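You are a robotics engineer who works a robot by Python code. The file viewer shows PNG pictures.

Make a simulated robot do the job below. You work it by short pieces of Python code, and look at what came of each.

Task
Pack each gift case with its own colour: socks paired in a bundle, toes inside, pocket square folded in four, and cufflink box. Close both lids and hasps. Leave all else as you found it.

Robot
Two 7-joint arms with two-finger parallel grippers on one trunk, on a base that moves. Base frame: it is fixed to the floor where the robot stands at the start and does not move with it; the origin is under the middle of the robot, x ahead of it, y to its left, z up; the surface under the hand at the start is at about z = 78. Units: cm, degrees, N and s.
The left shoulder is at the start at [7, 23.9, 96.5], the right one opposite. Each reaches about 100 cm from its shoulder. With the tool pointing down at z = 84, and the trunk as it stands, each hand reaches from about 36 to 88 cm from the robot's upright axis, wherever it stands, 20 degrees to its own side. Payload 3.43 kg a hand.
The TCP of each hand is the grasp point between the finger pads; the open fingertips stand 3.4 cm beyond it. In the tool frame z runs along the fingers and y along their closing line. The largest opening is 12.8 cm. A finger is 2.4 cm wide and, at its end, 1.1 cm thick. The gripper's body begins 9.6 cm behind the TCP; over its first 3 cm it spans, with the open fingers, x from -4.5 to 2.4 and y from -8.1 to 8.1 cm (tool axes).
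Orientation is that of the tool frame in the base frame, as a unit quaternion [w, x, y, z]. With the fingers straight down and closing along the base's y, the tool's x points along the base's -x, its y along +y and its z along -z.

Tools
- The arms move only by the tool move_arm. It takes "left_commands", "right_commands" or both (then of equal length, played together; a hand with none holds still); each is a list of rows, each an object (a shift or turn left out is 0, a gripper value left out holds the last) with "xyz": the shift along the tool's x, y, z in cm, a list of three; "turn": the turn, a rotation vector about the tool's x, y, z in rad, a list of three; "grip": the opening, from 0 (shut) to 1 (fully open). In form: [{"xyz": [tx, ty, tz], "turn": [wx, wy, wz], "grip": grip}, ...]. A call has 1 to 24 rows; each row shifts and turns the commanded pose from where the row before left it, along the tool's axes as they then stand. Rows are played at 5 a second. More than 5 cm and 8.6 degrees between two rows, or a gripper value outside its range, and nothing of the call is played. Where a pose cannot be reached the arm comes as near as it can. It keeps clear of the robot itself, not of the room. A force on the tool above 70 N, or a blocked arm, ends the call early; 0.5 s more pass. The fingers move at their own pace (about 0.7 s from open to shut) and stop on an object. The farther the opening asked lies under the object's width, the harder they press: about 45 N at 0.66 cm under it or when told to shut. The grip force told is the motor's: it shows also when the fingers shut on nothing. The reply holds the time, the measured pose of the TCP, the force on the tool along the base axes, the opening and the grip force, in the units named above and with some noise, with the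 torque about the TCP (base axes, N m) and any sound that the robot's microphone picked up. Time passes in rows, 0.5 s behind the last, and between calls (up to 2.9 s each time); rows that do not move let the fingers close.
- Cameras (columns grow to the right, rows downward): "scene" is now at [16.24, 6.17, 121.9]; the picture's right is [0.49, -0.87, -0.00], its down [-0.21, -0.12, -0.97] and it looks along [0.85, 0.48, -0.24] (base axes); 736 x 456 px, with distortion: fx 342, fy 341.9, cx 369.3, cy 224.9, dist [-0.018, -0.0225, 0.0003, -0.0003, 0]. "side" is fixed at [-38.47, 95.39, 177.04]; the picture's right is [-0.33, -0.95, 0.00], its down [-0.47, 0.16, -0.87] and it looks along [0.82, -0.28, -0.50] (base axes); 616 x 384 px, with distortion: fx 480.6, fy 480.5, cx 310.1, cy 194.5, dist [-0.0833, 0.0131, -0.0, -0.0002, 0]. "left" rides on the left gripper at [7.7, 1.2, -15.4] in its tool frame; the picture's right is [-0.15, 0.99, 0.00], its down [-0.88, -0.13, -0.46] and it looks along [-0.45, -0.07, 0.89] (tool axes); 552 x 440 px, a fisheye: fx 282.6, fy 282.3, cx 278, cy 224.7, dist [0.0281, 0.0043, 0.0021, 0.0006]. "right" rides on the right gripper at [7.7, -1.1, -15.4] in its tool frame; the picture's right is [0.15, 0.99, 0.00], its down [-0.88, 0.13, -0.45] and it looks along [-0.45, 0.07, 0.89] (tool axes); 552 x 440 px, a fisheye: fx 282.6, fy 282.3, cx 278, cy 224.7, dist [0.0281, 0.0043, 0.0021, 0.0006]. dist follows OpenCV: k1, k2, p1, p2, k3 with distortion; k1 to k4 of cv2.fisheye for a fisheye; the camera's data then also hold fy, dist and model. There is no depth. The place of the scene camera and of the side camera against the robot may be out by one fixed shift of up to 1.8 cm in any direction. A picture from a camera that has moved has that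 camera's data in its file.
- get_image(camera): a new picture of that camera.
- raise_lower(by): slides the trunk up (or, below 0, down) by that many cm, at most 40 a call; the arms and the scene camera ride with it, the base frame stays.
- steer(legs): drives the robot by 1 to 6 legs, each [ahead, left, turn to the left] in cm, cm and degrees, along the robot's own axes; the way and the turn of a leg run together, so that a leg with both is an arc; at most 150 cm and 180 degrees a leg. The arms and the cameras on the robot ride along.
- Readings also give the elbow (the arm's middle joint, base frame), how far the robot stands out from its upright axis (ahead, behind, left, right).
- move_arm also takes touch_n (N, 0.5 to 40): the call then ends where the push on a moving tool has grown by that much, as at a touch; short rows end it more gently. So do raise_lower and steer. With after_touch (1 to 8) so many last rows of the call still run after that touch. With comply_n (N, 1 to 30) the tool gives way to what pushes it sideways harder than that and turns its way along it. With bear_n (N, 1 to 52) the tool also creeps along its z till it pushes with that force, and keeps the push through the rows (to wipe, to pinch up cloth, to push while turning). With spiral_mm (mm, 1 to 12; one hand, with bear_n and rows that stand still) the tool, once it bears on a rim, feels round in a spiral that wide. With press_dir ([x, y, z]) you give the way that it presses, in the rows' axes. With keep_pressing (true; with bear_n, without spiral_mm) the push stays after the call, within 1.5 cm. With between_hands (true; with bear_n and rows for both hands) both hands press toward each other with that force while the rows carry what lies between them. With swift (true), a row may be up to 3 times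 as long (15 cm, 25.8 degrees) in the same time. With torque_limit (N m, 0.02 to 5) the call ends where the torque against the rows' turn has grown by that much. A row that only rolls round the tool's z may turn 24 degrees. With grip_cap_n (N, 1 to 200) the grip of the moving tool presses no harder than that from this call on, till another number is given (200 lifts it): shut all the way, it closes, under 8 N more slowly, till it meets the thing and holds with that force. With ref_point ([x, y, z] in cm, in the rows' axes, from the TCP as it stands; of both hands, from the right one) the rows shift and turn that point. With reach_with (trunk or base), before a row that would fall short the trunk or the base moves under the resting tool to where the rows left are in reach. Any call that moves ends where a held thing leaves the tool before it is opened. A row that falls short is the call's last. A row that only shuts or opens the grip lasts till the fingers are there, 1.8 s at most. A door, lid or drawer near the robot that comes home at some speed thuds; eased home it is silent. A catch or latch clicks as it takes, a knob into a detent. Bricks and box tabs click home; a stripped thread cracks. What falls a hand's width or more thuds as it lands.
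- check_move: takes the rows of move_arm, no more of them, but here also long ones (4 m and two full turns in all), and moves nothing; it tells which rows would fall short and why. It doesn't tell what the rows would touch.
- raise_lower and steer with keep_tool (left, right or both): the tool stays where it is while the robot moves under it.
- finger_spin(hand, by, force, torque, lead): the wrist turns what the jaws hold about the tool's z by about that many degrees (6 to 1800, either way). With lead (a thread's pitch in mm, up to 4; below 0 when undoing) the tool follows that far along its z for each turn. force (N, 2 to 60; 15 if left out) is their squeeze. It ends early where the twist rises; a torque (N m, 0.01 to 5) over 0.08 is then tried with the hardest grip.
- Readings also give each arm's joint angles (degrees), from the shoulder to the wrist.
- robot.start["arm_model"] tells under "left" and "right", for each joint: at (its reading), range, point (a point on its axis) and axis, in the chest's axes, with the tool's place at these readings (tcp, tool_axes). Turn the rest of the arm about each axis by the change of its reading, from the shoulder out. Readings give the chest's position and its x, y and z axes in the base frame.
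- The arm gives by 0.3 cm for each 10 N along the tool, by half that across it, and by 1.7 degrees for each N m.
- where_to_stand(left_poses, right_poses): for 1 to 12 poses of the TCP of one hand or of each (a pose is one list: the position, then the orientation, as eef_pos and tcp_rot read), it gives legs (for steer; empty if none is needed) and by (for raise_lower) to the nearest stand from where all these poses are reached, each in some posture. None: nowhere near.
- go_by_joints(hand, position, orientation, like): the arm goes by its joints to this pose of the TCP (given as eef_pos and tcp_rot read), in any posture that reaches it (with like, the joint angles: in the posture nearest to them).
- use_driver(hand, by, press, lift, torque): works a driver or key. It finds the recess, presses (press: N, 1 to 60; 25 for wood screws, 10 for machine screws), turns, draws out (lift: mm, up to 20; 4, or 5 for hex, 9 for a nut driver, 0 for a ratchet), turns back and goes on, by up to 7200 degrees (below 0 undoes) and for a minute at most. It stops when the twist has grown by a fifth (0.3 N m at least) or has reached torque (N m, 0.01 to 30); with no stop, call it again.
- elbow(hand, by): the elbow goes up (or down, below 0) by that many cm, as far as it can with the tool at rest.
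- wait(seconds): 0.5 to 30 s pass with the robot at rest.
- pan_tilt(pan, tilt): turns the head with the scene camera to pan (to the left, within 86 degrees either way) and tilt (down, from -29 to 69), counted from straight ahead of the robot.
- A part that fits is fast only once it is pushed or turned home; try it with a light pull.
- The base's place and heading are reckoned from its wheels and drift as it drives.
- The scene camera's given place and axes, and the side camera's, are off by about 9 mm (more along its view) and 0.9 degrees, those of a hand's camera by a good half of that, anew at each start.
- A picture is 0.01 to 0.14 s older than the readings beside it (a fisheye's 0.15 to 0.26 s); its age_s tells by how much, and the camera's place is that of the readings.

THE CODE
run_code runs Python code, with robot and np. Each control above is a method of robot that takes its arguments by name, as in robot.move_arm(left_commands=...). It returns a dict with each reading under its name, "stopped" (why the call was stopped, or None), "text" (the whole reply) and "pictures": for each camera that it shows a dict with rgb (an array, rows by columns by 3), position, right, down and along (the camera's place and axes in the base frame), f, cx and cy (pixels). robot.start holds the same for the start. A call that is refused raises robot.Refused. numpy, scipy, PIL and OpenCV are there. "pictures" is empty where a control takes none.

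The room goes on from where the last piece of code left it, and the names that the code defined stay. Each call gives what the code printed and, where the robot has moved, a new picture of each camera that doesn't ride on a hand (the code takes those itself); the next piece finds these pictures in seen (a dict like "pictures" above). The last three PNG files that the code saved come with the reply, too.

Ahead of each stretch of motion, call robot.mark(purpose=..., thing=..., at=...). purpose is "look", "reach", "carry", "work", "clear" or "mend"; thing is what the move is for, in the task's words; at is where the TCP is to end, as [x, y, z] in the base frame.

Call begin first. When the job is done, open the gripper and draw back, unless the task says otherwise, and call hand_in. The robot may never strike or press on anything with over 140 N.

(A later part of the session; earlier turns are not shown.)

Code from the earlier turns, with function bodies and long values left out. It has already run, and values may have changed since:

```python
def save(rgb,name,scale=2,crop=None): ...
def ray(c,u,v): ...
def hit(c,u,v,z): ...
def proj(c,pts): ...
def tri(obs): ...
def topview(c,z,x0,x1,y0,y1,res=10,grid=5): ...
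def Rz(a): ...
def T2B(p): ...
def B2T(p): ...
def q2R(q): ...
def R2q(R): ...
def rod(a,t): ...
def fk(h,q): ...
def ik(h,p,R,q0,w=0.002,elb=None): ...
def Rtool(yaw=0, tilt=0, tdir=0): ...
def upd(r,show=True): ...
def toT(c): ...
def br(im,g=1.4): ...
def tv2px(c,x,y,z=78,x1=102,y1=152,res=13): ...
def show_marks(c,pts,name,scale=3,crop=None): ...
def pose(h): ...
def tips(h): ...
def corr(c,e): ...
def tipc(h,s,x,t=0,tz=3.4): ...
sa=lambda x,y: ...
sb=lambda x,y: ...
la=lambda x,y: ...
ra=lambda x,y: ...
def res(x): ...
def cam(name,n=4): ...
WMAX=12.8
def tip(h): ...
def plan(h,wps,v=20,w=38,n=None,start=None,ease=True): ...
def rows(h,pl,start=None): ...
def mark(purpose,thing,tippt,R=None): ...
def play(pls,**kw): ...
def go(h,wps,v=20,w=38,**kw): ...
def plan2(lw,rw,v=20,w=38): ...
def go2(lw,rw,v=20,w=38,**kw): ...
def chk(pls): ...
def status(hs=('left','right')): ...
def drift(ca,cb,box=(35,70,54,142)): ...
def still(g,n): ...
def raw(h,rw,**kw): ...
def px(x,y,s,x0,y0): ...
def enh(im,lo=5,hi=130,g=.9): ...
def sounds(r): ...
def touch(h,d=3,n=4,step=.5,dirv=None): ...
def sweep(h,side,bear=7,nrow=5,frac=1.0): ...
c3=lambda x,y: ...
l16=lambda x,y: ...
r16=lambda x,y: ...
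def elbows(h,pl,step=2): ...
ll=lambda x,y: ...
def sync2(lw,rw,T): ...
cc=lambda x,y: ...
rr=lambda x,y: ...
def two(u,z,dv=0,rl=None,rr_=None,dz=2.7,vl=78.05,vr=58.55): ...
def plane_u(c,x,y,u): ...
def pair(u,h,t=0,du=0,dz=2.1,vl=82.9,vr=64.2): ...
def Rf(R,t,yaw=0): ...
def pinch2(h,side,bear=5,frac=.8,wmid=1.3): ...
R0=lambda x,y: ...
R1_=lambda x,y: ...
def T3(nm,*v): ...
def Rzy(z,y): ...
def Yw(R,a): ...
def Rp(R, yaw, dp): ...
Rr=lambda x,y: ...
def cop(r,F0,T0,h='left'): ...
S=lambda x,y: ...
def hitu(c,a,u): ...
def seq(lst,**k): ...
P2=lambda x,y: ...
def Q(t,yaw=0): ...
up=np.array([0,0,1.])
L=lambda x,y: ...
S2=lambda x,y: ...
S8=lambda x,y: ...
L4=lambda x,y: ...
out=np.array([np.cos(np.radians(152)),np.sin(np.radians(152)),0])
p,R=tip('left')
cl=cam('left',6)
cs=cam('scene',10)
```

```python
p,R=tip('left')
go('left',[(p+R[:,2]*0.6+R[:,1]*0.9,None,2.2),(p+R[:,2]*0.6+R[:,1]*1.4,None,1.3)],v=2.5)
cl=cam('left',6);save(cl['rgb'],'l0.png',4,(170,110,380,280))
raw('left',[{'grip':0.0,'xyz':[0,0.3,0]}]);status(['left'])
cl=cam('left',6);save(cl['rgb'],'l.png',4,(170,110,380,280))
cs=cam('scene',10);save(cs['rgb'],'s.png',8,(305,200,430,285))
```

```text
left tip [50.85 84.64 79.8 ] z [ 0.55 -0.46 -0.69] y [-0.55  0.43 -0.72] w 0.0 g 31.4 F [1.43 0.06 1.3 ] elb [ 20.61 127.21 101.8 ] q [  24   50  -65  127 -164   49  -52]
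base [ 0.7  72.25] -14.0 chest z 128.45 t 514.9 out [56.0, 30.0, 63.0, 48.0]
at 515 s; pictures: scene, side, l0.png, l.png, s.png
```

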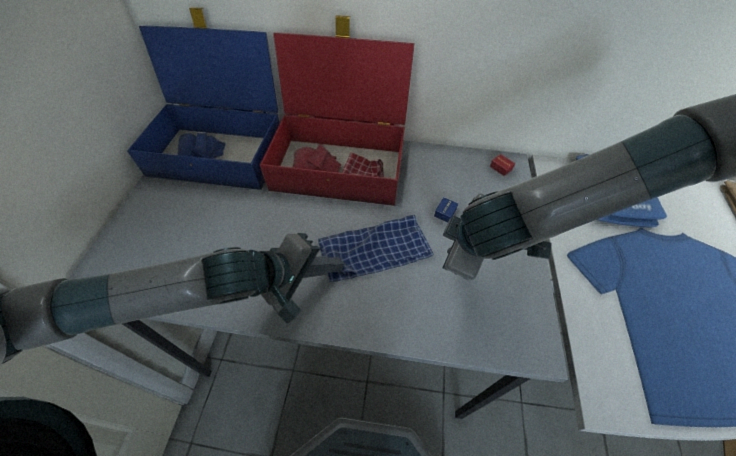

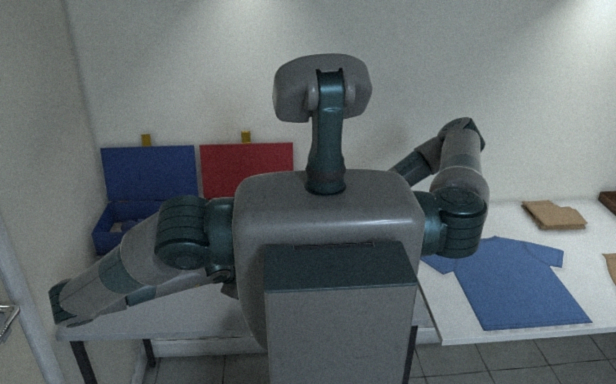

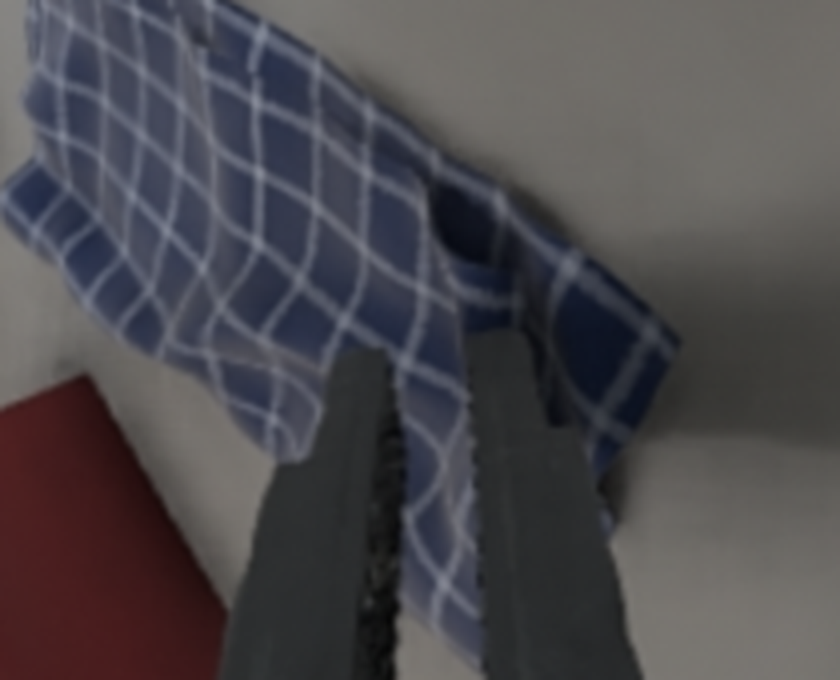

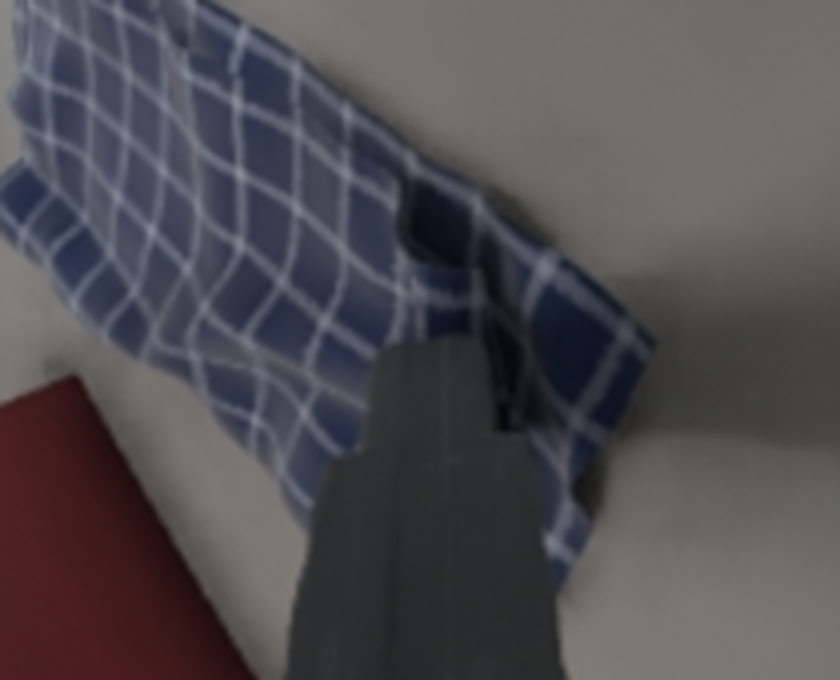

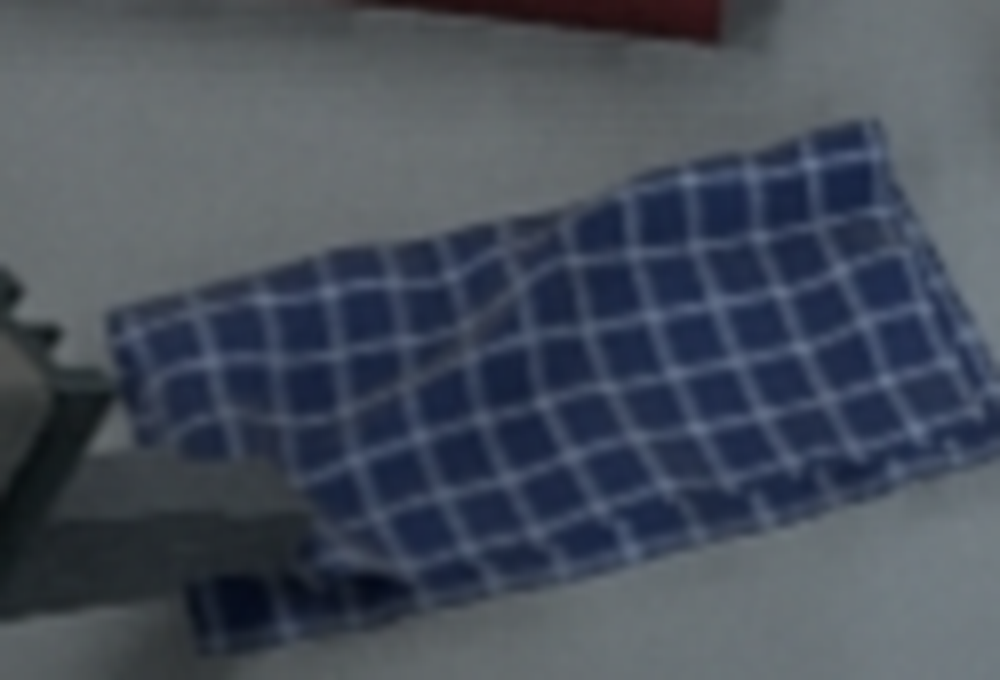

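```python
p,R=tip('left')
Rw=Rtool(40,24,-65)
pl=plan('left',[(p+out*2.5+up*1.2,None,0.5),((47,103,89),Rw,3.2)],v=18,w=35);r=chk({'left':pl});print(elbows('left',pl,3).round(0))
```

```text
CHECK every row is in reach
[[  19.  128.  102.    0.   21.   51.  -62.  129. -164.   50.  -53.]
 [  20.  133.  110.    0.   32.   62.  -63.  133. -137.   53.  -65.]
 [  19.  136.  117.    0.   40.   72.  -59.  127. -107.   60.  -89.]
 [  18.  136.  118.    0.   41.   73.  -59.  126. -103.   61.  -93.]]
at 515 s; pictures: scene, side
```

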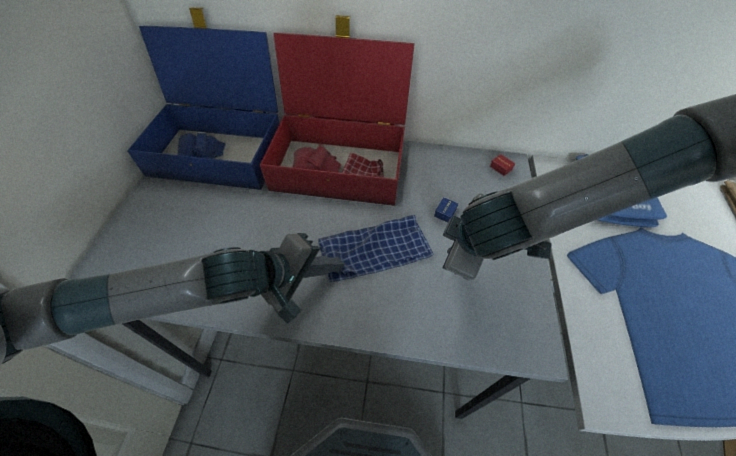

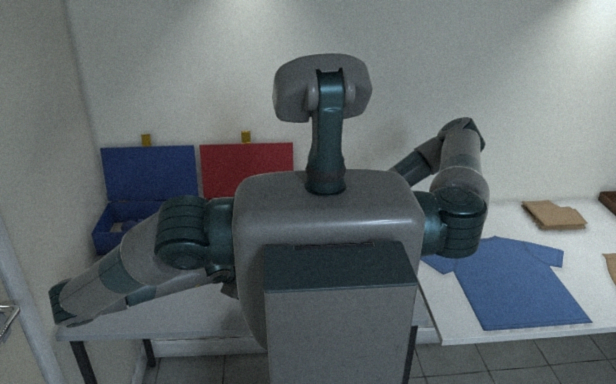

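```python
for tp,Rw in [((60,104,96),Rtool(40,10,-65)),((58,103,92),Rtool(40,0,-65)),((62,106,98),Rtool(60,0,-65))]:
    pl=plan('left',[(p+out*2.0+up*1.5,None,0.5),((51,91,87),Rtool(48,25,-45),2),(tp,Rw,3.2)],v=18,w=35);print(tp);print(elbows('left',pl,3).round(0))
pl=plan('left',[(p+out*2.0+up*1.5,None,0.5),((52.5,90,84),Rtool(25,4,-65),3.2),((52.5,90,78.5),None,3.2),((57,80,88),Rtool(25,15,115),0),((61.5,70,80),Rtool(25,28,115),0)],v=18,w=35);r=chk({'left':pl}) if len(pl)<=24 else None;print(len(pl));print(elbows('left',pl,3).round(0))
pl=plan('right',[((55,75,90),Rtool(40,10,0),3.2),((52.5,90,84),Rtool(25,4,-65),3.2),((52.5,90,78.5),None,3.2),((57,80,88),Rtool(25,15,115),0),((61.5,70,80),Rtool(25,33,115),0)],v=18,w=35);print(len(pl));print(elbows('right',pl,3).round(0))
```

```text
(60, 104, 96)
[[  19.  128.  102.    0.   22.   52.  -63.  130. -164.   50.  -52.]
 [  27.  129.  109.    0.   42.   53.  -63.  130. -130.   72.  -63.]
 [  30.  130.  114.    0.   53.   55.  -59.  120. -109.   82.  -80.]
 [  32.  129.  117.    0.   61.   54.  -58.  105. -101.   92.  -95.]
 [  32.  129.  117.    0.   61.   54.  -58.  105. -101.   92.  -95.]]
(58, 103, 92)
[[  19.  128.  102.    0.   22.   52.  -63.  130. -164.   50.  -52.]
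 [  27.  129.  109.    0.   42.   53.  -63.  130. -129.   72.  -63.]
 [  32.  128.  114.    0.   56.   51.  -63.  115. -110.   91.  -81.]
 [  34.  127.  115.    0.   61.   49.  -64.  106. -107.   98.  -89.]]
(62, 106, 98)
[[  19.  128.  102.    0.   22.   52.  -63.  130. -164.   50.  -52.]
 [  27.  129.  109.    0.   41.   53.  -63.  130. -130.   72.  -63.]
 [  31.  129.  113.    0.   54.   53.  -60.  121. -112.   88.  -66.]
 [  35.  127.  117.    0.   65.   49.  -60.  102. -104.  102.  -75.]
 [  36.  126.  118.    0.   67.   48.  -60.   98. -104.  103.  -76.]]
CHECK every row is in reach
19
[[  20.  128.  103.    0.   22.   52.  -64.  130. -164.   50.  -51.]
 [  26.  128.  107.    0.   39.   52.  -67.  128. -138.   65.  -68.]
 [  33.  125.  109.    0.   51.   45.  -71.  119. -121.   82.  -82.]
 [  35.  121.  108.    0.   52.   40.  -76.  109. -121.   85.  -89.]
 [  44.  111.  111.    0.   63.   24.  -78.  100. -113.  104.  -83.]
 [  48.   97.  113.    0.   68.    5.  -82.   75. -112.  111.  -87.]
 [  45.   83.  112.    0.   66.  -14.  -88.   38. -116.  105. -101.]
 [  45.   83.  112.    0.   66.  -14.  -88.   38. -116.  105. -101.]]
21
[[  48.   33.  128.    0.   91.   24. -124.  125. -136.   73. -133.]
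 [  50.   39.  128.    0.   91.   17. -113.  115. -115.   74. -126.]
 [  51.   47.  126.    0.   87.    6. -106.  100. -104.   76. -119.]
 [  49.   59.  121.    0.   81.   -9. -105.   80.  -99.   78. -115.]
 [  48.   57.  117.    0.   75.   -8. -107.   76. -101.   73. -117.]
 [  50.   43.  120.    0.   79.   12.  -97.   88.  -92.   70. -128.]
 [  46.   35.  115.    0.   70.   23.  -90.   82.  -82.   65. -152.]
 [  45.   34.  112.    0.   65.   25.  -87.   73.  -77.   65. -166.]]
at 515 s; pictures: scene, side
```

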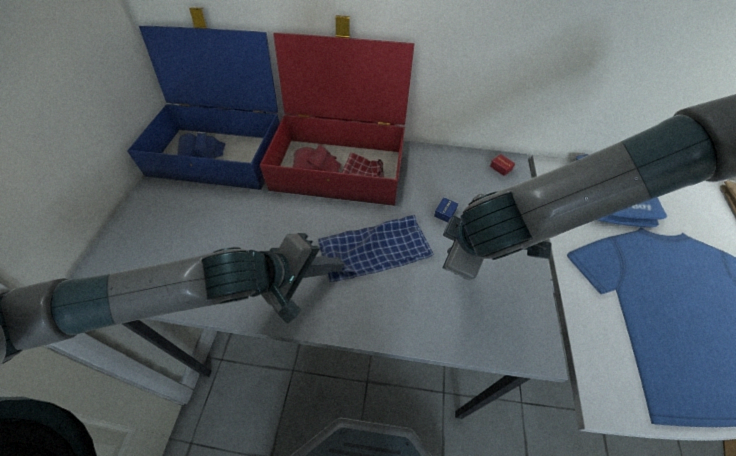

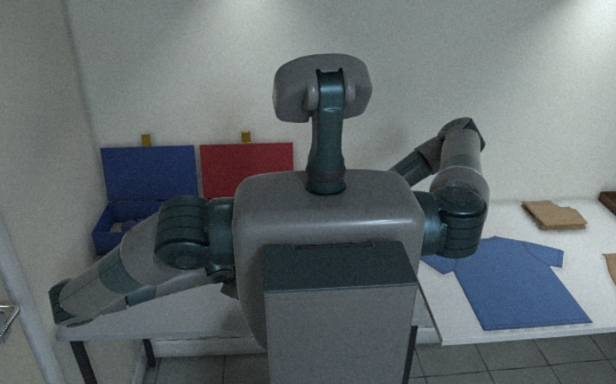

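```python
Rl=Rtool(25,4,-65)
lw=[(p+out*1.8+up*1.6,None,0.5),((52.0,91.5,84.5),Rl,3.2)]
pr,Rr_=tip('right')
rw=[(pr+np.array([0.5,-2,1]),None,2.0),((63,38,94),Rtool(-20,12,20),6.5)]
pl={'left':plan('left',lw,v=18,w=35),'right':plan('right',rw,v=18,w=45)};r=chk(pl)
print(elbows('right',pl['right'],3).round(0))
if 'every row' in r['text']:
    mark('reach','blue pocket square',lw[-1][0],Rl);play(pl);status()
cl=cam('left',8);save(cl['rgb'],'l.png',2)
cs=cam('scene',10);save(cs['rgb'],'s.png',7,(305,200,445,290))
save(topview(cl,78.3,42,72,60,96,28,2),'t.png',1)
```

```text
CHECK every row is in reach
[[  47.   31.  128.    0.   92.   28. -127.  127. -140.   71. -136.]
 [  43.   24.  130.    0.   95.   39. -123.  126. -131.   68. -130.]
 [  39.   19.  131.    0.   97.   48. -119.  121. -119.   65. -125.]
 [  36.   16.  131.    0.   98.   54. -116.  114. -108.   64. -118.]
 [  34.   14.  131.    0.   97.   57. -113.  107.  -98.   62. -110.]
 [  34.   14.  130.    0.   97.   57. -113.  106.  -97.   62. -109.]]
left tip [51.99 91.47 84.47] z [ 0.03 -0.06 -1.  ] y [-0.42  0.9  -0.06] w 3.03 g 0.1 F [-0.4  -1.65  0.8 ] elb [ 35.75 123.38 111.1 ] q [  57   43  -74  116 -115   89  -86]
right tip [62.98 37.96 93.92] z [ 0.2   0.07 -0.98] y [0.33 0.94 0.14] w 6.49 g 0.0 F [ 0.5   0.85 -2.3 ] elb [ 33.58  13.95 130.7 ] q [  98   58 -113  107  -98   62 -109]
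base [ 0.7  72.25] -14.0 chest z 128.53 t 519.1 out [64.0, 30.0, 59.0, 67.0]
at 519 s; pictures: scene, side, l.png, s.png, t.png
```

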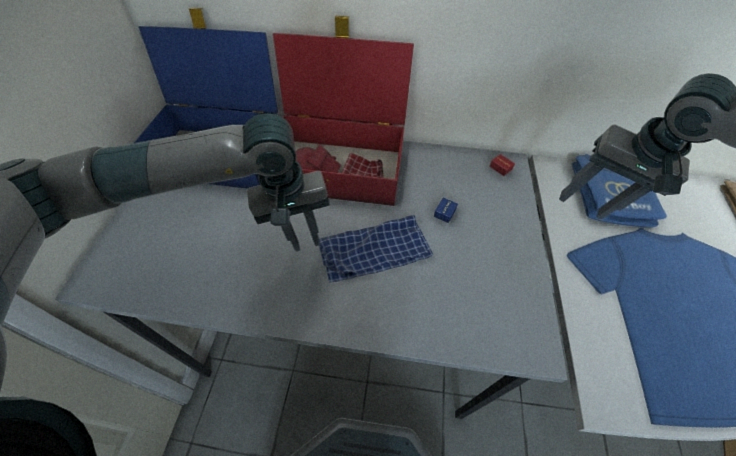

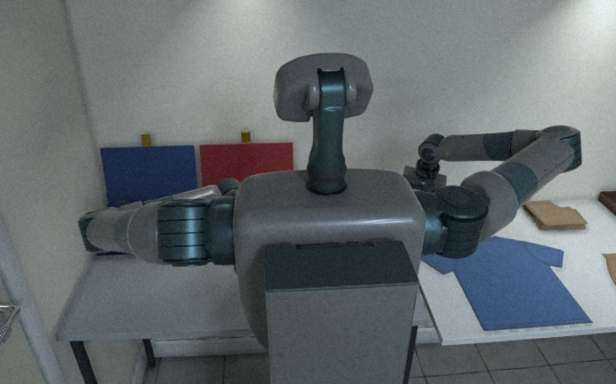

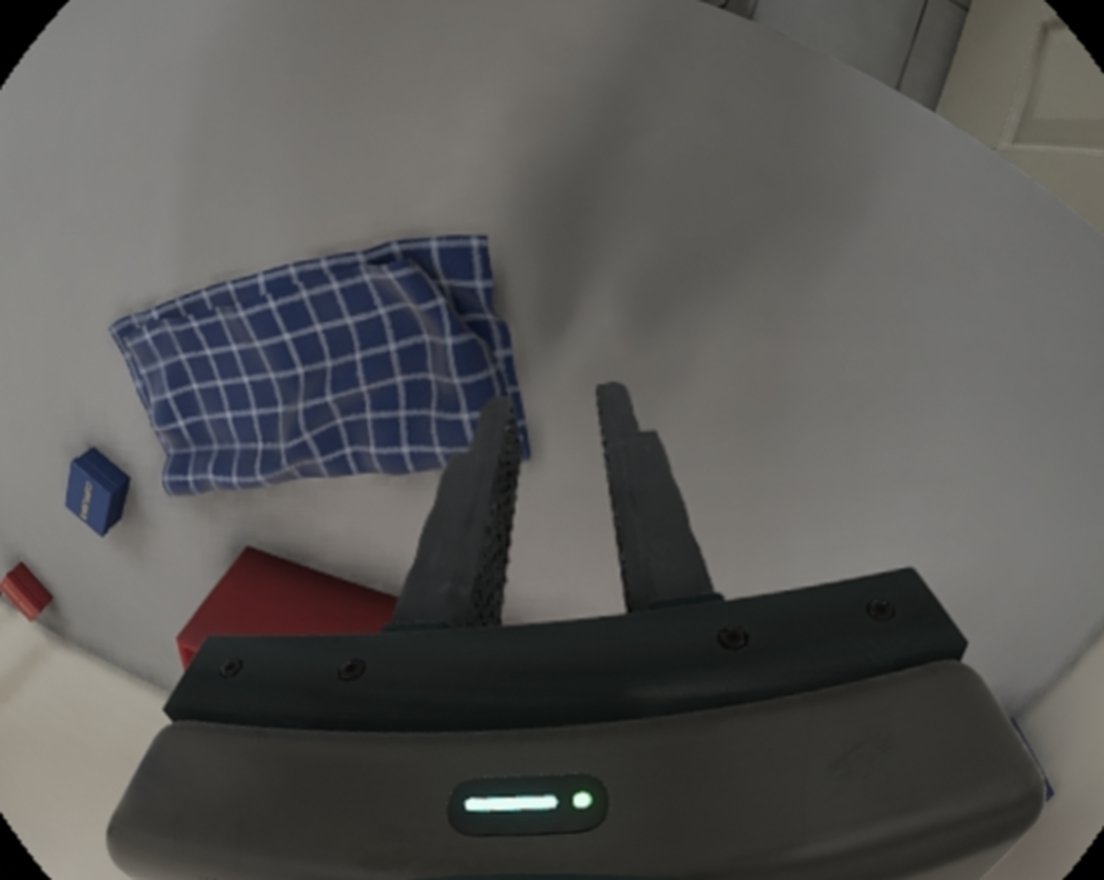

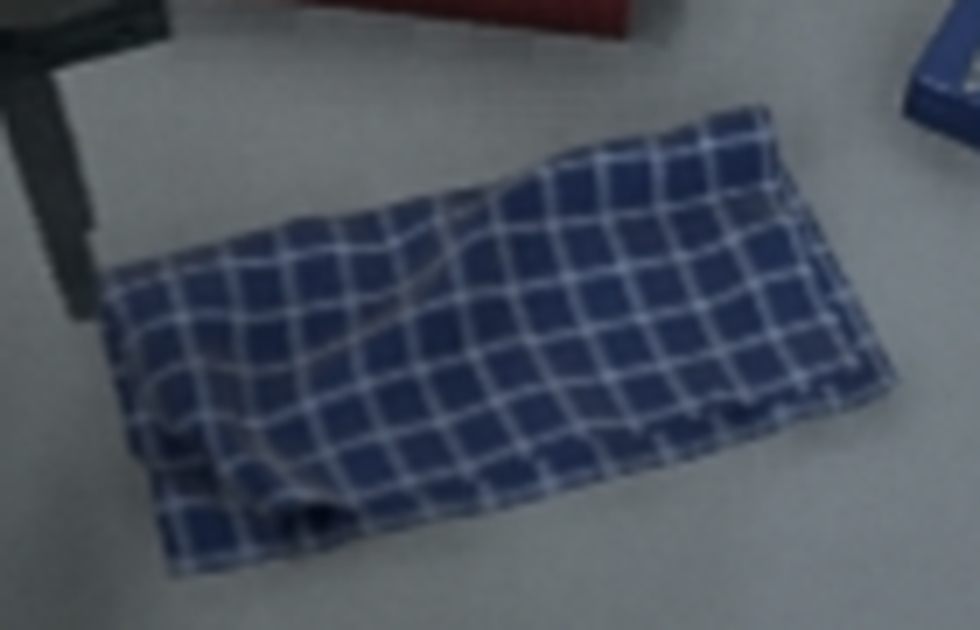

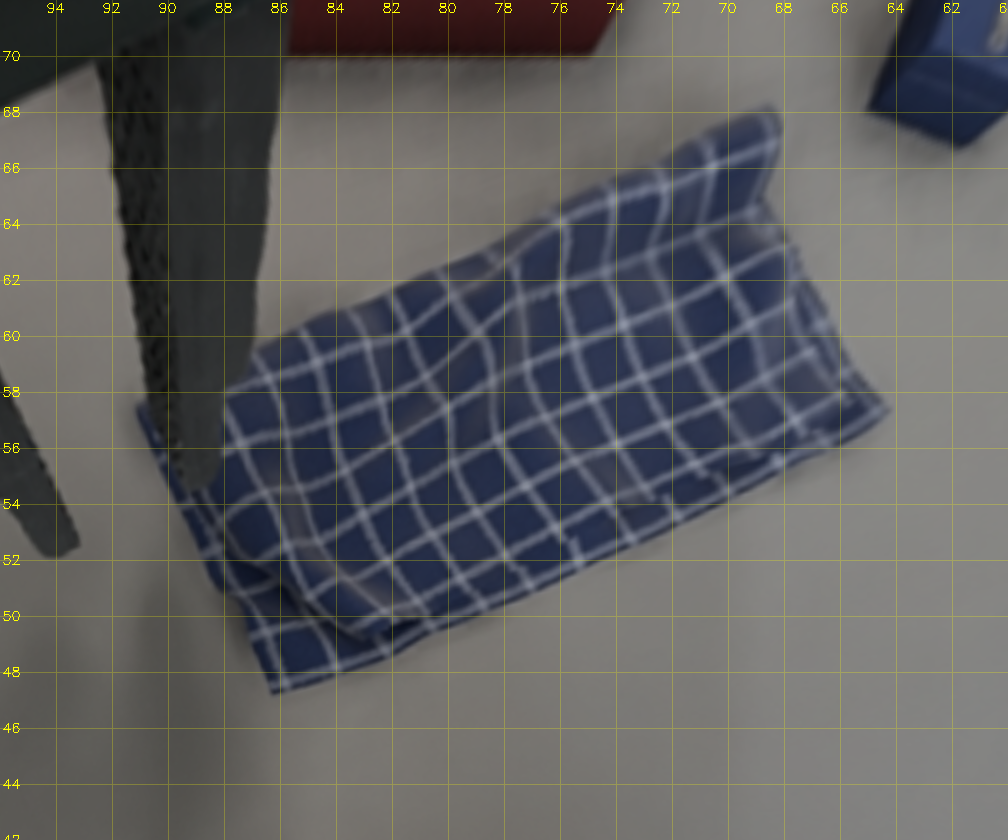

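```python
n_=np.array([np.cos(np.radians(-65.3)),np.sin(np.radians(-65.3))]);E=np.array([53.25,89.1]);c=E+1.45*n_
Rl=Rtool(24.7,4,-65.3)
mark('reach','blue pocket square',(c[0],c[1],78.3),Rl)
go('left',[((c[0],c[1],81.5),Rl,3.5),((c[0],c[1],79.2),Rl,3.5)],v=10)
touch('left',1.6,3,.4);status(['left'])
cl=cam('left',4);save(cl['rgb'],'l0.png',4,(170,110,380,280))
```

```text
STOPPED stopped in row 4 (left hand): the force on the tool changed by as much as was asked; the commanded pose now lies on the row's line, as far along as the tool got
left tip [53.9  87.77 78.24] z [ 0.03 -0.06 -1.  ] y [-0.42  0.9  -0.07] w 3.6 g 0.0 F [-0.05  0.19  0.9 ] elb [ 36.99 119.36 107.7 ] q [  54   37  -77  107 -120   85  -88]
base [ 0.7  72.25] -14.0 chest z 128.51 t 522.2 out [64.0, 30.0, 54.0, 67.0]
at 522 s; pictures: scene, side, l0.png
```

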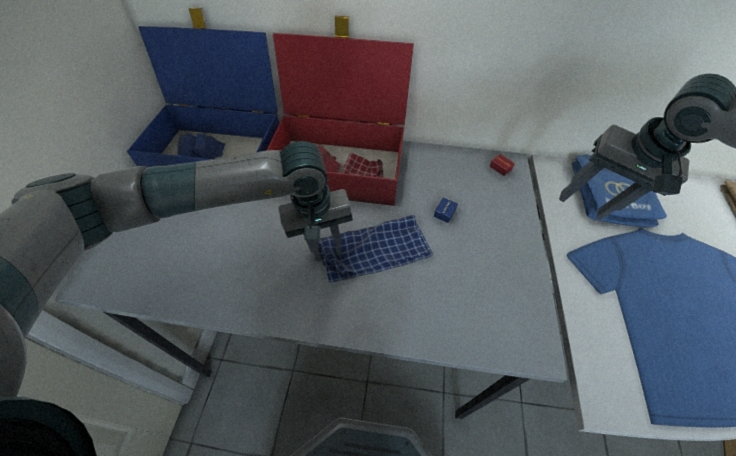

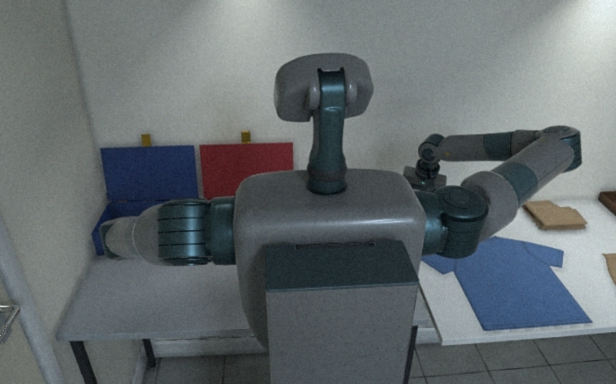

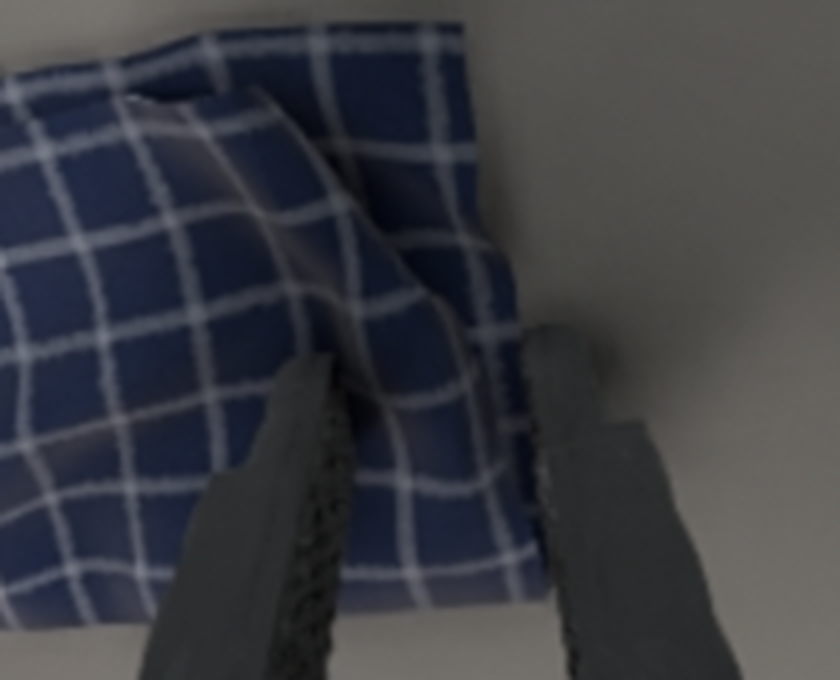

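```python
pinch2('left',-1);status(['left'])
cl=cam('left',4);save(cl['rgb'],'l0.png',4,(170,110,380,280))
cs=cam('scene',8);save(cs['rgb'],'s.png',7,(305,200,445,290))
```

```text
left tip [54.31 86.88 78.11] z [ 0.03 -0.07 -1.  ] y [-0.42  0.9  -0.07] w 0.24 g 45.2 F [0.12 0.34 4.6 ] elb [ 37.48 118.66 107.6 ] q [  54   36  -78  106 -120   85  -88]
base [ 0.7  72.25] -14.0 chest z 128.53 t 524.6 out [64.0, 30.0, 54.0, 67.0]
at 525 s; pictures: scene, side, l0.png, s.png
```

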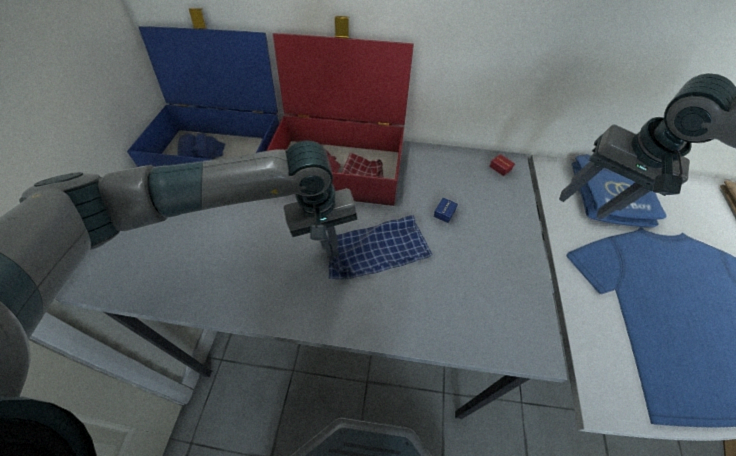

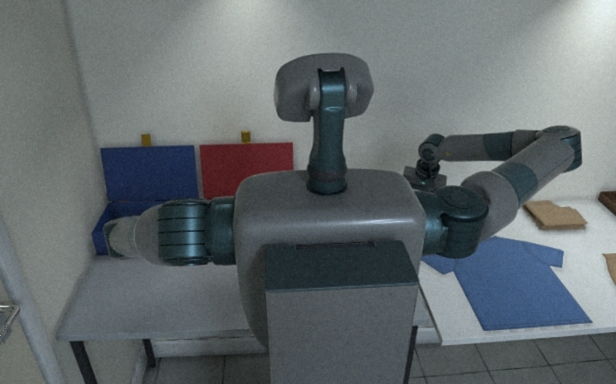

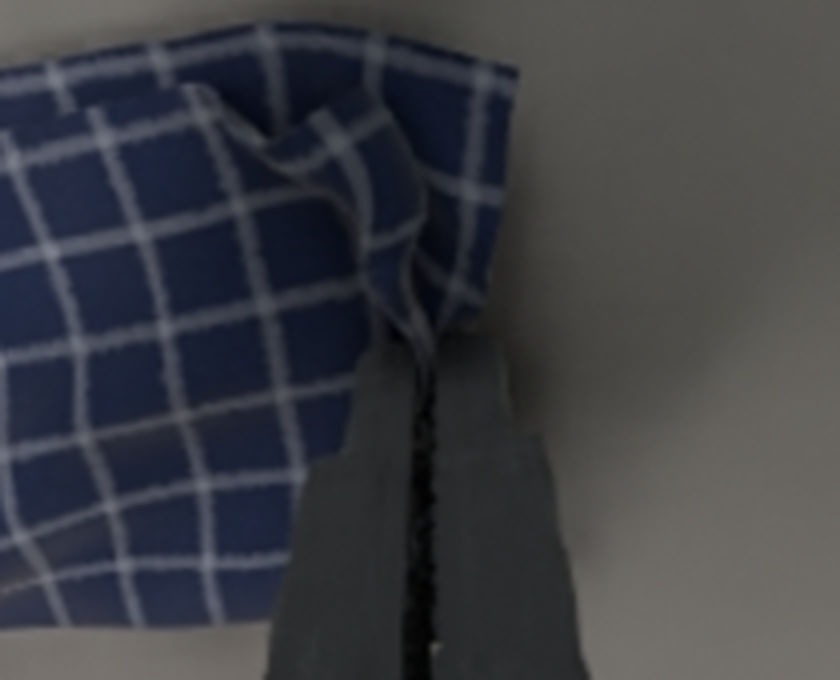

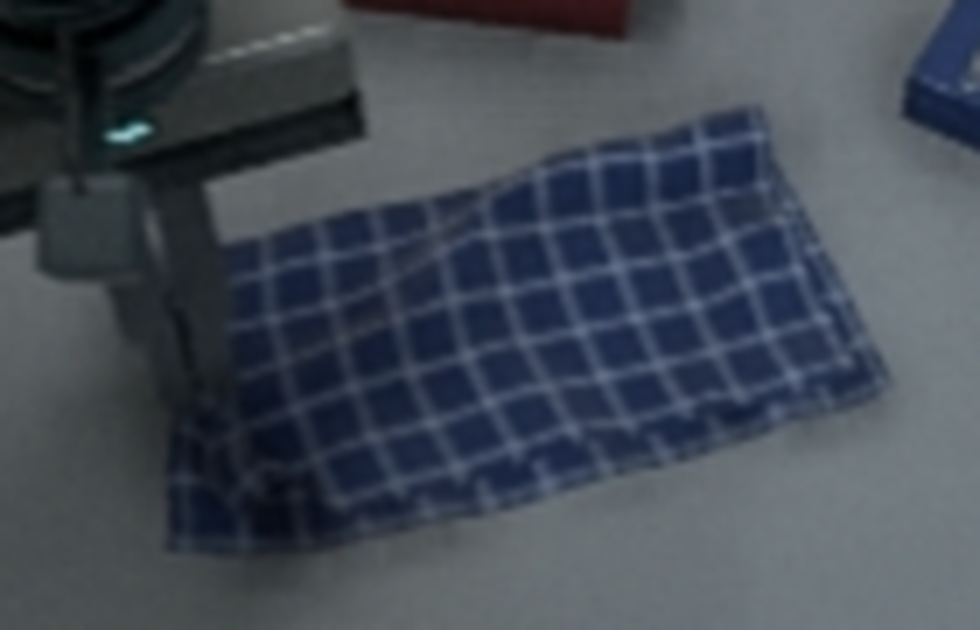

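```python
n3=np.r_[n_,0];M=np.r_[E+11.8*n_,78.2]
def arcp(a,r=9.0,sq=0.95): 
    a=np.radians(a);return M-n3*r*np.cos(a)+up*r*sq*np.sin(a)
def Rfold(t): return Rtool(24.7,t,114.7) if t>=0 else Rtool(24.7,-t,-65.3)
mark('work','blue pocket square',arcp(168),Rfold(28))
go('left',[(arcp(20,9.3),Rfold(-4),None),(arcp(45,9.1),Rfold(-3),None),(arcp(72,9.0),Rfold(2),None)],v=9);status(['left'])
cl=cam('left',4);save(cl['rgb'],'l0.png',4,(170,80,380,280))
cs=cam('scene',8);save(cs['rgb'],'s.png',7,(305,190,445,290))
cr=cam('right',8);save(cr['rgb'],'r.png',2)
```

```text
left tip [56.92 80.92 86.18] z [-0.01  0.03 -1.  ] y [-0.41  0.91  0.03] w 0.24 g 45.3 F [-0.22  0.46 -0.3 ] elb [ 43.8  111.42 111.4 ] q [  64   25  -77  102 -113   98  -83]
base [ 0.7  72.25] -14.0 chest z 128.53 t 526.6 out [64.0, 30.0, 46.0, 67.0]
at 527 s; pictures: scene, side, l0.png, s.png, r.png
```

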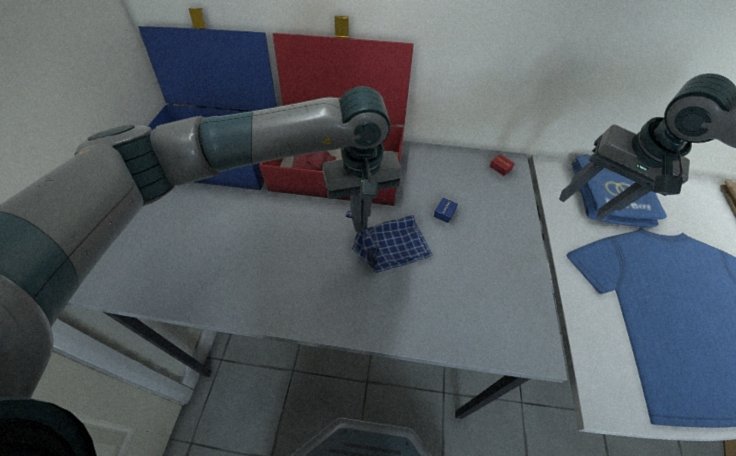

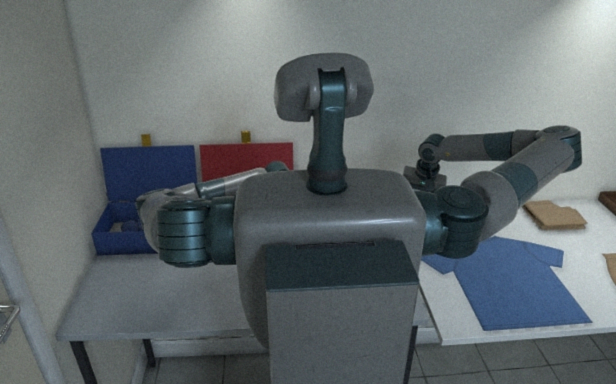

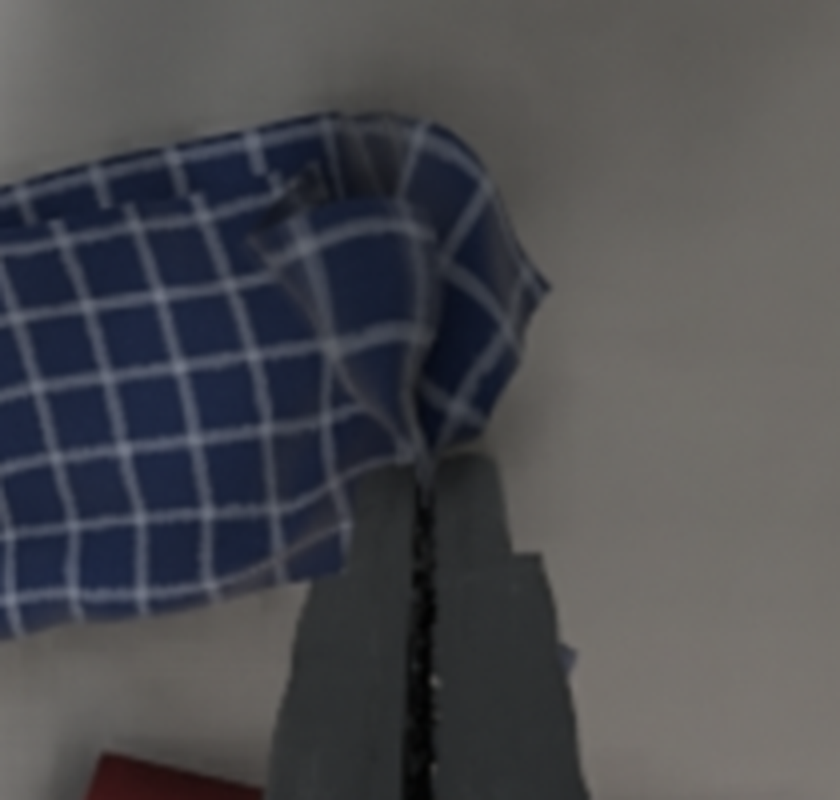

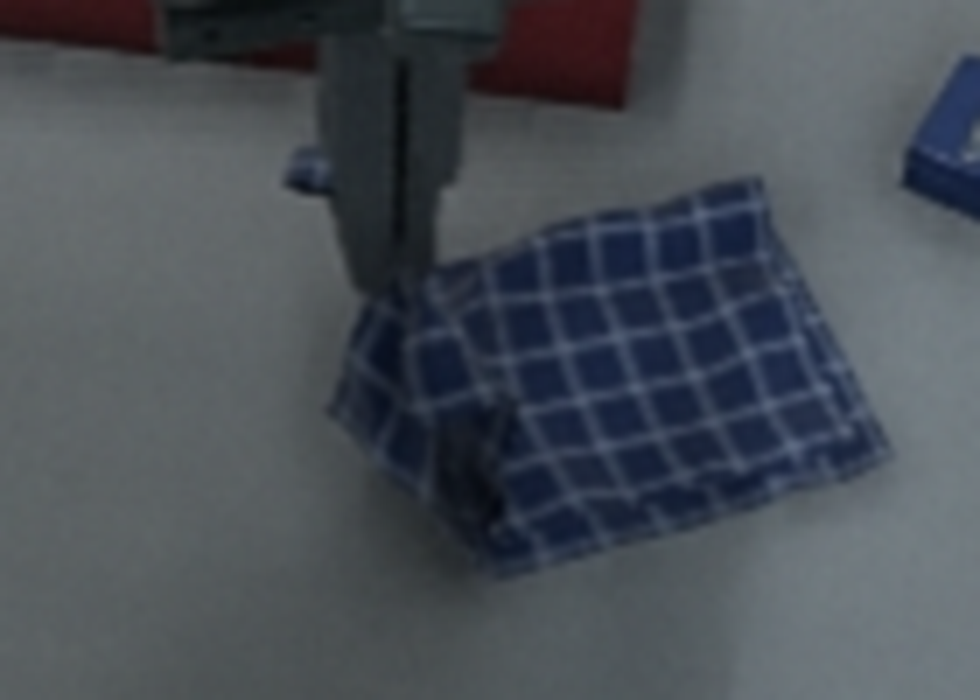

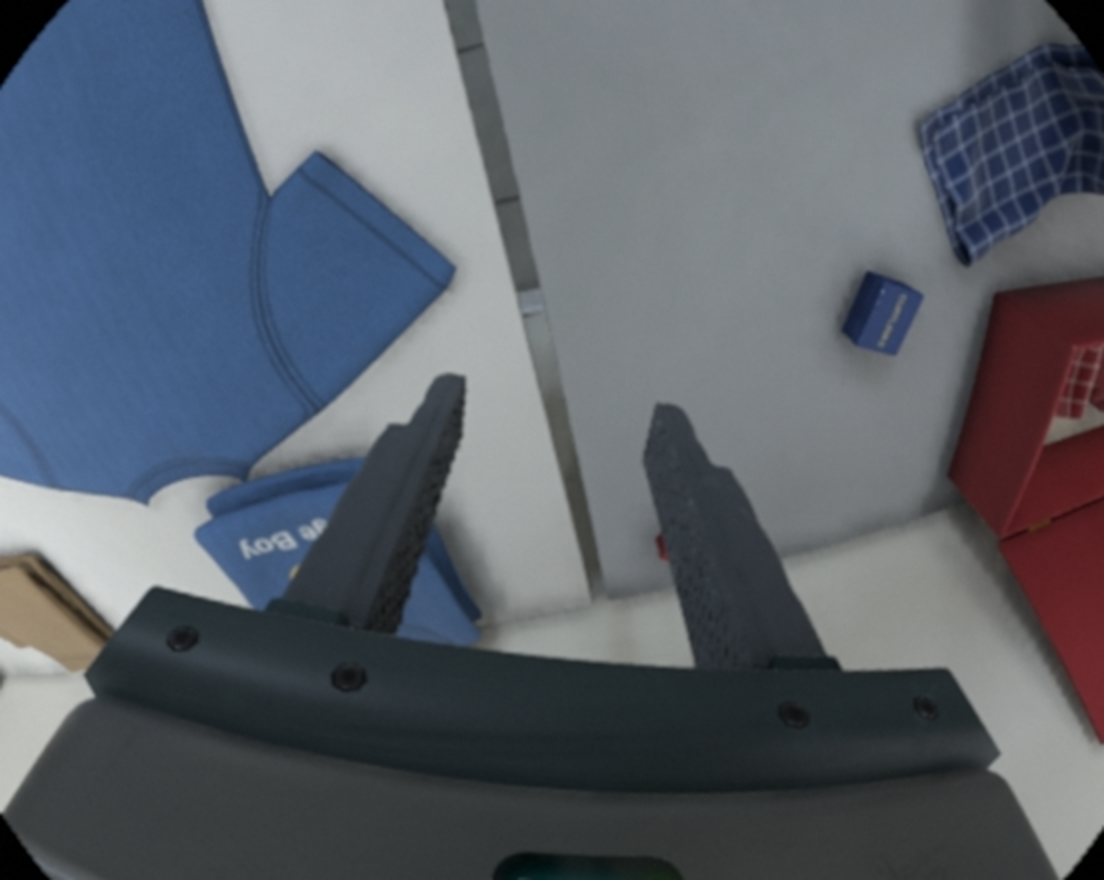

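```python
S7=lambda x,y:px(x,y,7,305,190)
BR=hit(cs,*S7(893,455),78.2);CR=hit(cs,*S7(762,178),78.7);print(BR,CR,hit(cr,*P2(918,122),78.2),hit(cr,*P2(968,267),78.4))
print('len',(BR[:2]-E)@n_,(CR[:2]-E)@n_)
wps=[(arcp(100,9.0,.9),Rfold(10),None),(arcp(130,9.1,.86),Rfold(19),None),(M+n3*8.4+up*3.6,Rfold(26),None),(M+n3*9.3+up*2.3,Rfold(28),None)]
pl=plan('left',wps,v=9);r=chk({'left':pl});print(elbows('left',pl,3).round(0))
if 'every row' in r['text']:
    play({'left':pl});status(['left'])
cl=cam('left',4);save(cl['rgb'],'l0.png',4,(170,80,380,280))
cs=cam('scene',8);save(cs['rgb'],'s.png',7,(325,190,465,290))
cr=cam('right',8);save(cr['rgb'],'r.png',6,(420,0,552,150))
```

```text
[57.28 64.28 78.2 ] [67.62 69.3  78.7 ] [56.86 64.52 78.2 ] [67.73 70.33 78.4 ]
len 24.229903890205495 23.997438362401784
CHECK every row is in reach
[[  45.  109.  112.    0.   64.   22.  -78.   98. -113.   99.  -84.]
 [  47.   99.  113.    0.   67.    9.  -81.   80. -112.  105.  -86.]
 [  47.   88.  113.    0.   68.   -7.  -87.   52. -114.  106.  -96.]
 [  45.   83.  113.    0.   67.  -14.  -89.   38. -115.  104. -102.]]
left tip [62.18 69.91 80.43] z [-0.19  0.43 -0.88] y [-0.37  0.8   0.47] w 0.24 g 44.7 F [-0.97  0.16 -0.3 ] elb [ 45.92  83.25 114.1 ] q [  70  -14  -95   39 -107  102 -100]
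base [ 0.7  72.25] -14.0 chest z 128.44 t 529.3 out [73.0, 30.0, 31.0, 67.0]
at 529 s; pictures: scene, side, l0.png, s.png, r.png
```

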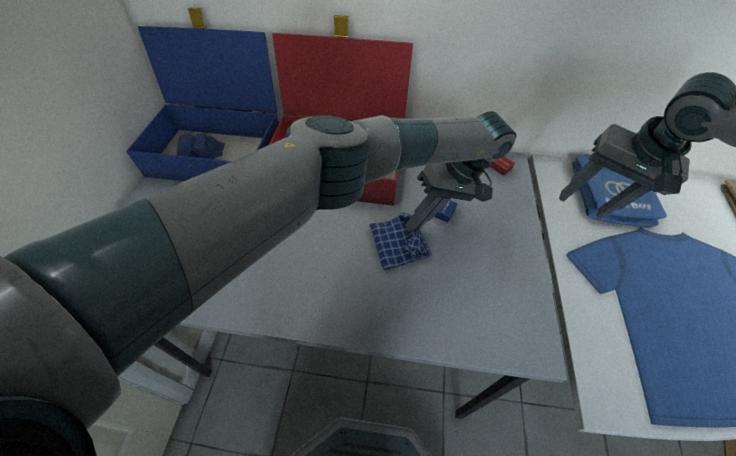

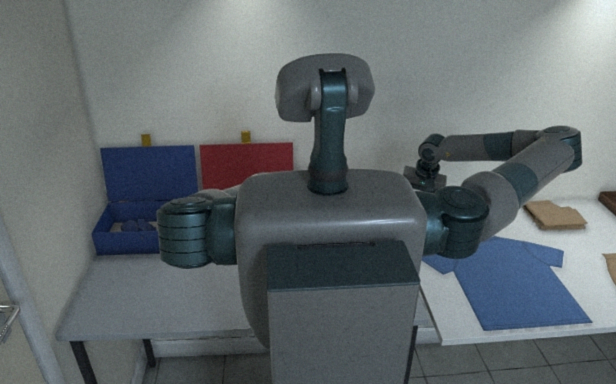

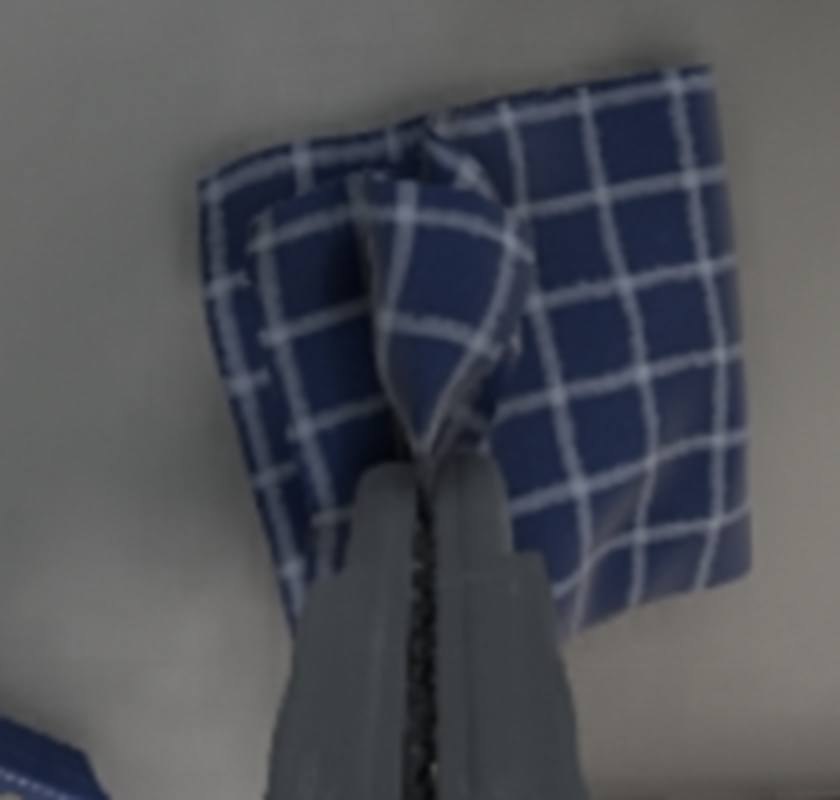

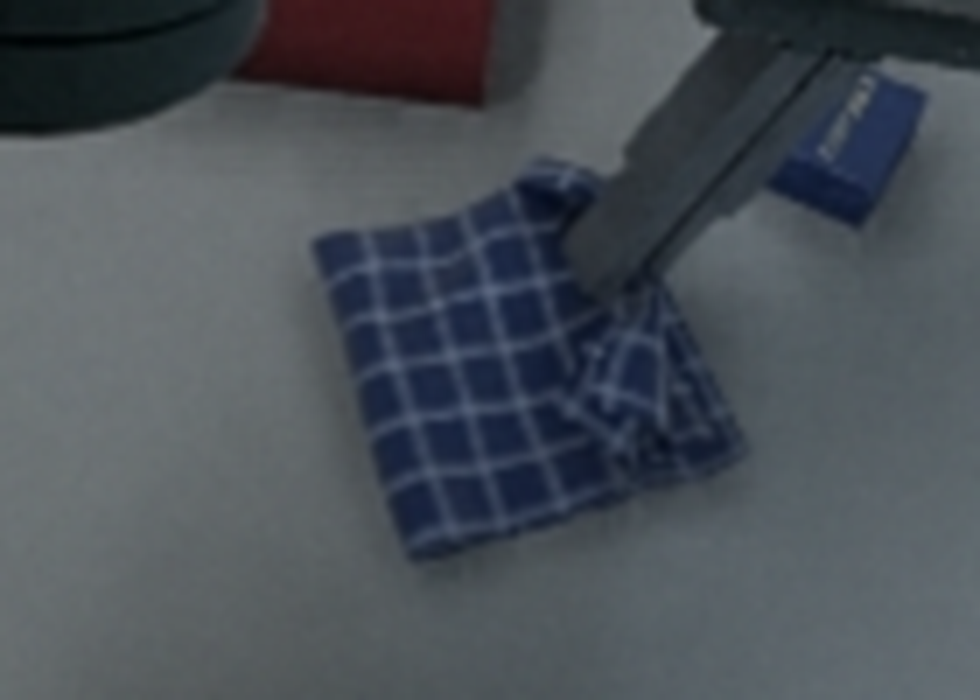

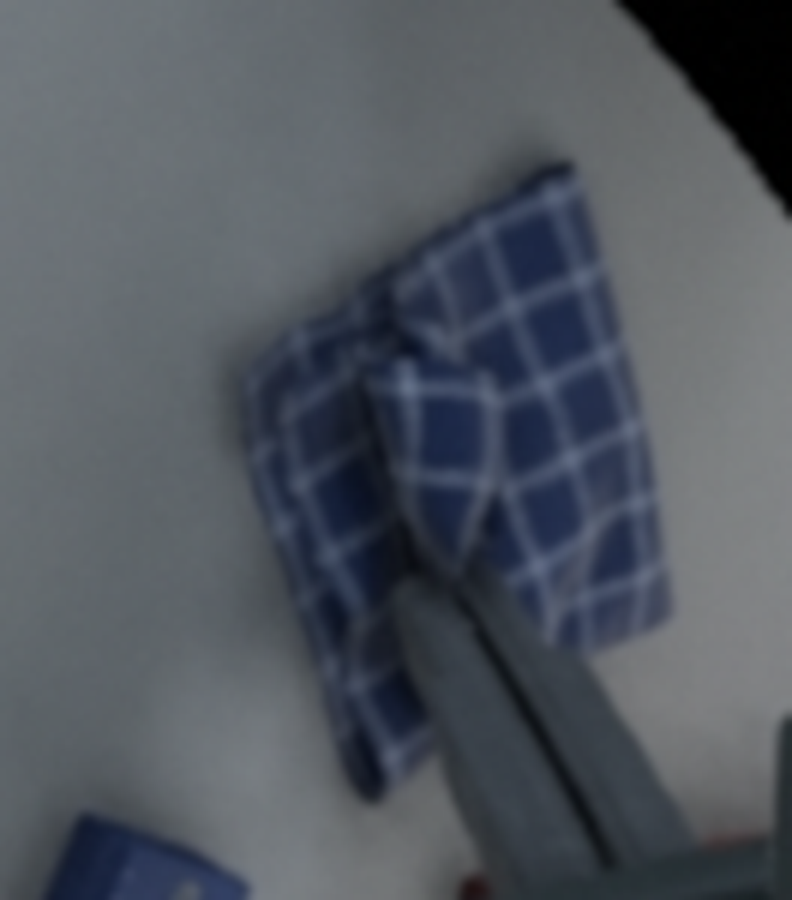

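```python
L4=lambda x,y:px(x,y,4,170,80);S7=lambda x,y:px(x,y,7,325,190);R6=lambda x,y:px(x,y,6,420,0)
a,_=tri([(cl,*L4(712,68)),(cs,*S7(410,557)),(cr,*R6(575,165))]);b,_=tri([(cl,*L4(750,572)),(cs,*S7(310,242)),(cr,*R6(672,620))]);d=hit(cl,*L4(198,183),78.2)
print(a,b,d,(d-a)@n3,(CR-b)@n3,(tip('left')[0]-a)@n3)
print(tri([(cl,*L4(403,215)),(cr,*R6(408,385))]),tri([(cl,*L4(515,240)),(cr,*R6(490,393))]),tri([(cl,*L4(430,122)),(cr,*R6(397,283))]))
```

```text
[51.76 74.85 78.62] [62.82 79.56 79.41] [57.19 64.78 78.2 ] 11.412740693887462 11.331445485418389 8.83439962591207
(array([56.95, 67.93, 80.15]), [0.008111896987402334, 0.00811189698740868]) (array([56.93, 69.74, 80.97]), [0.025992437163909345, 0.025992437163893413]) (array([54.95, 68.75, 78.73]), [0.11061123800049523, 0.11061123800048546])
at 529 s; pictures: none, as the robot has not moved
```

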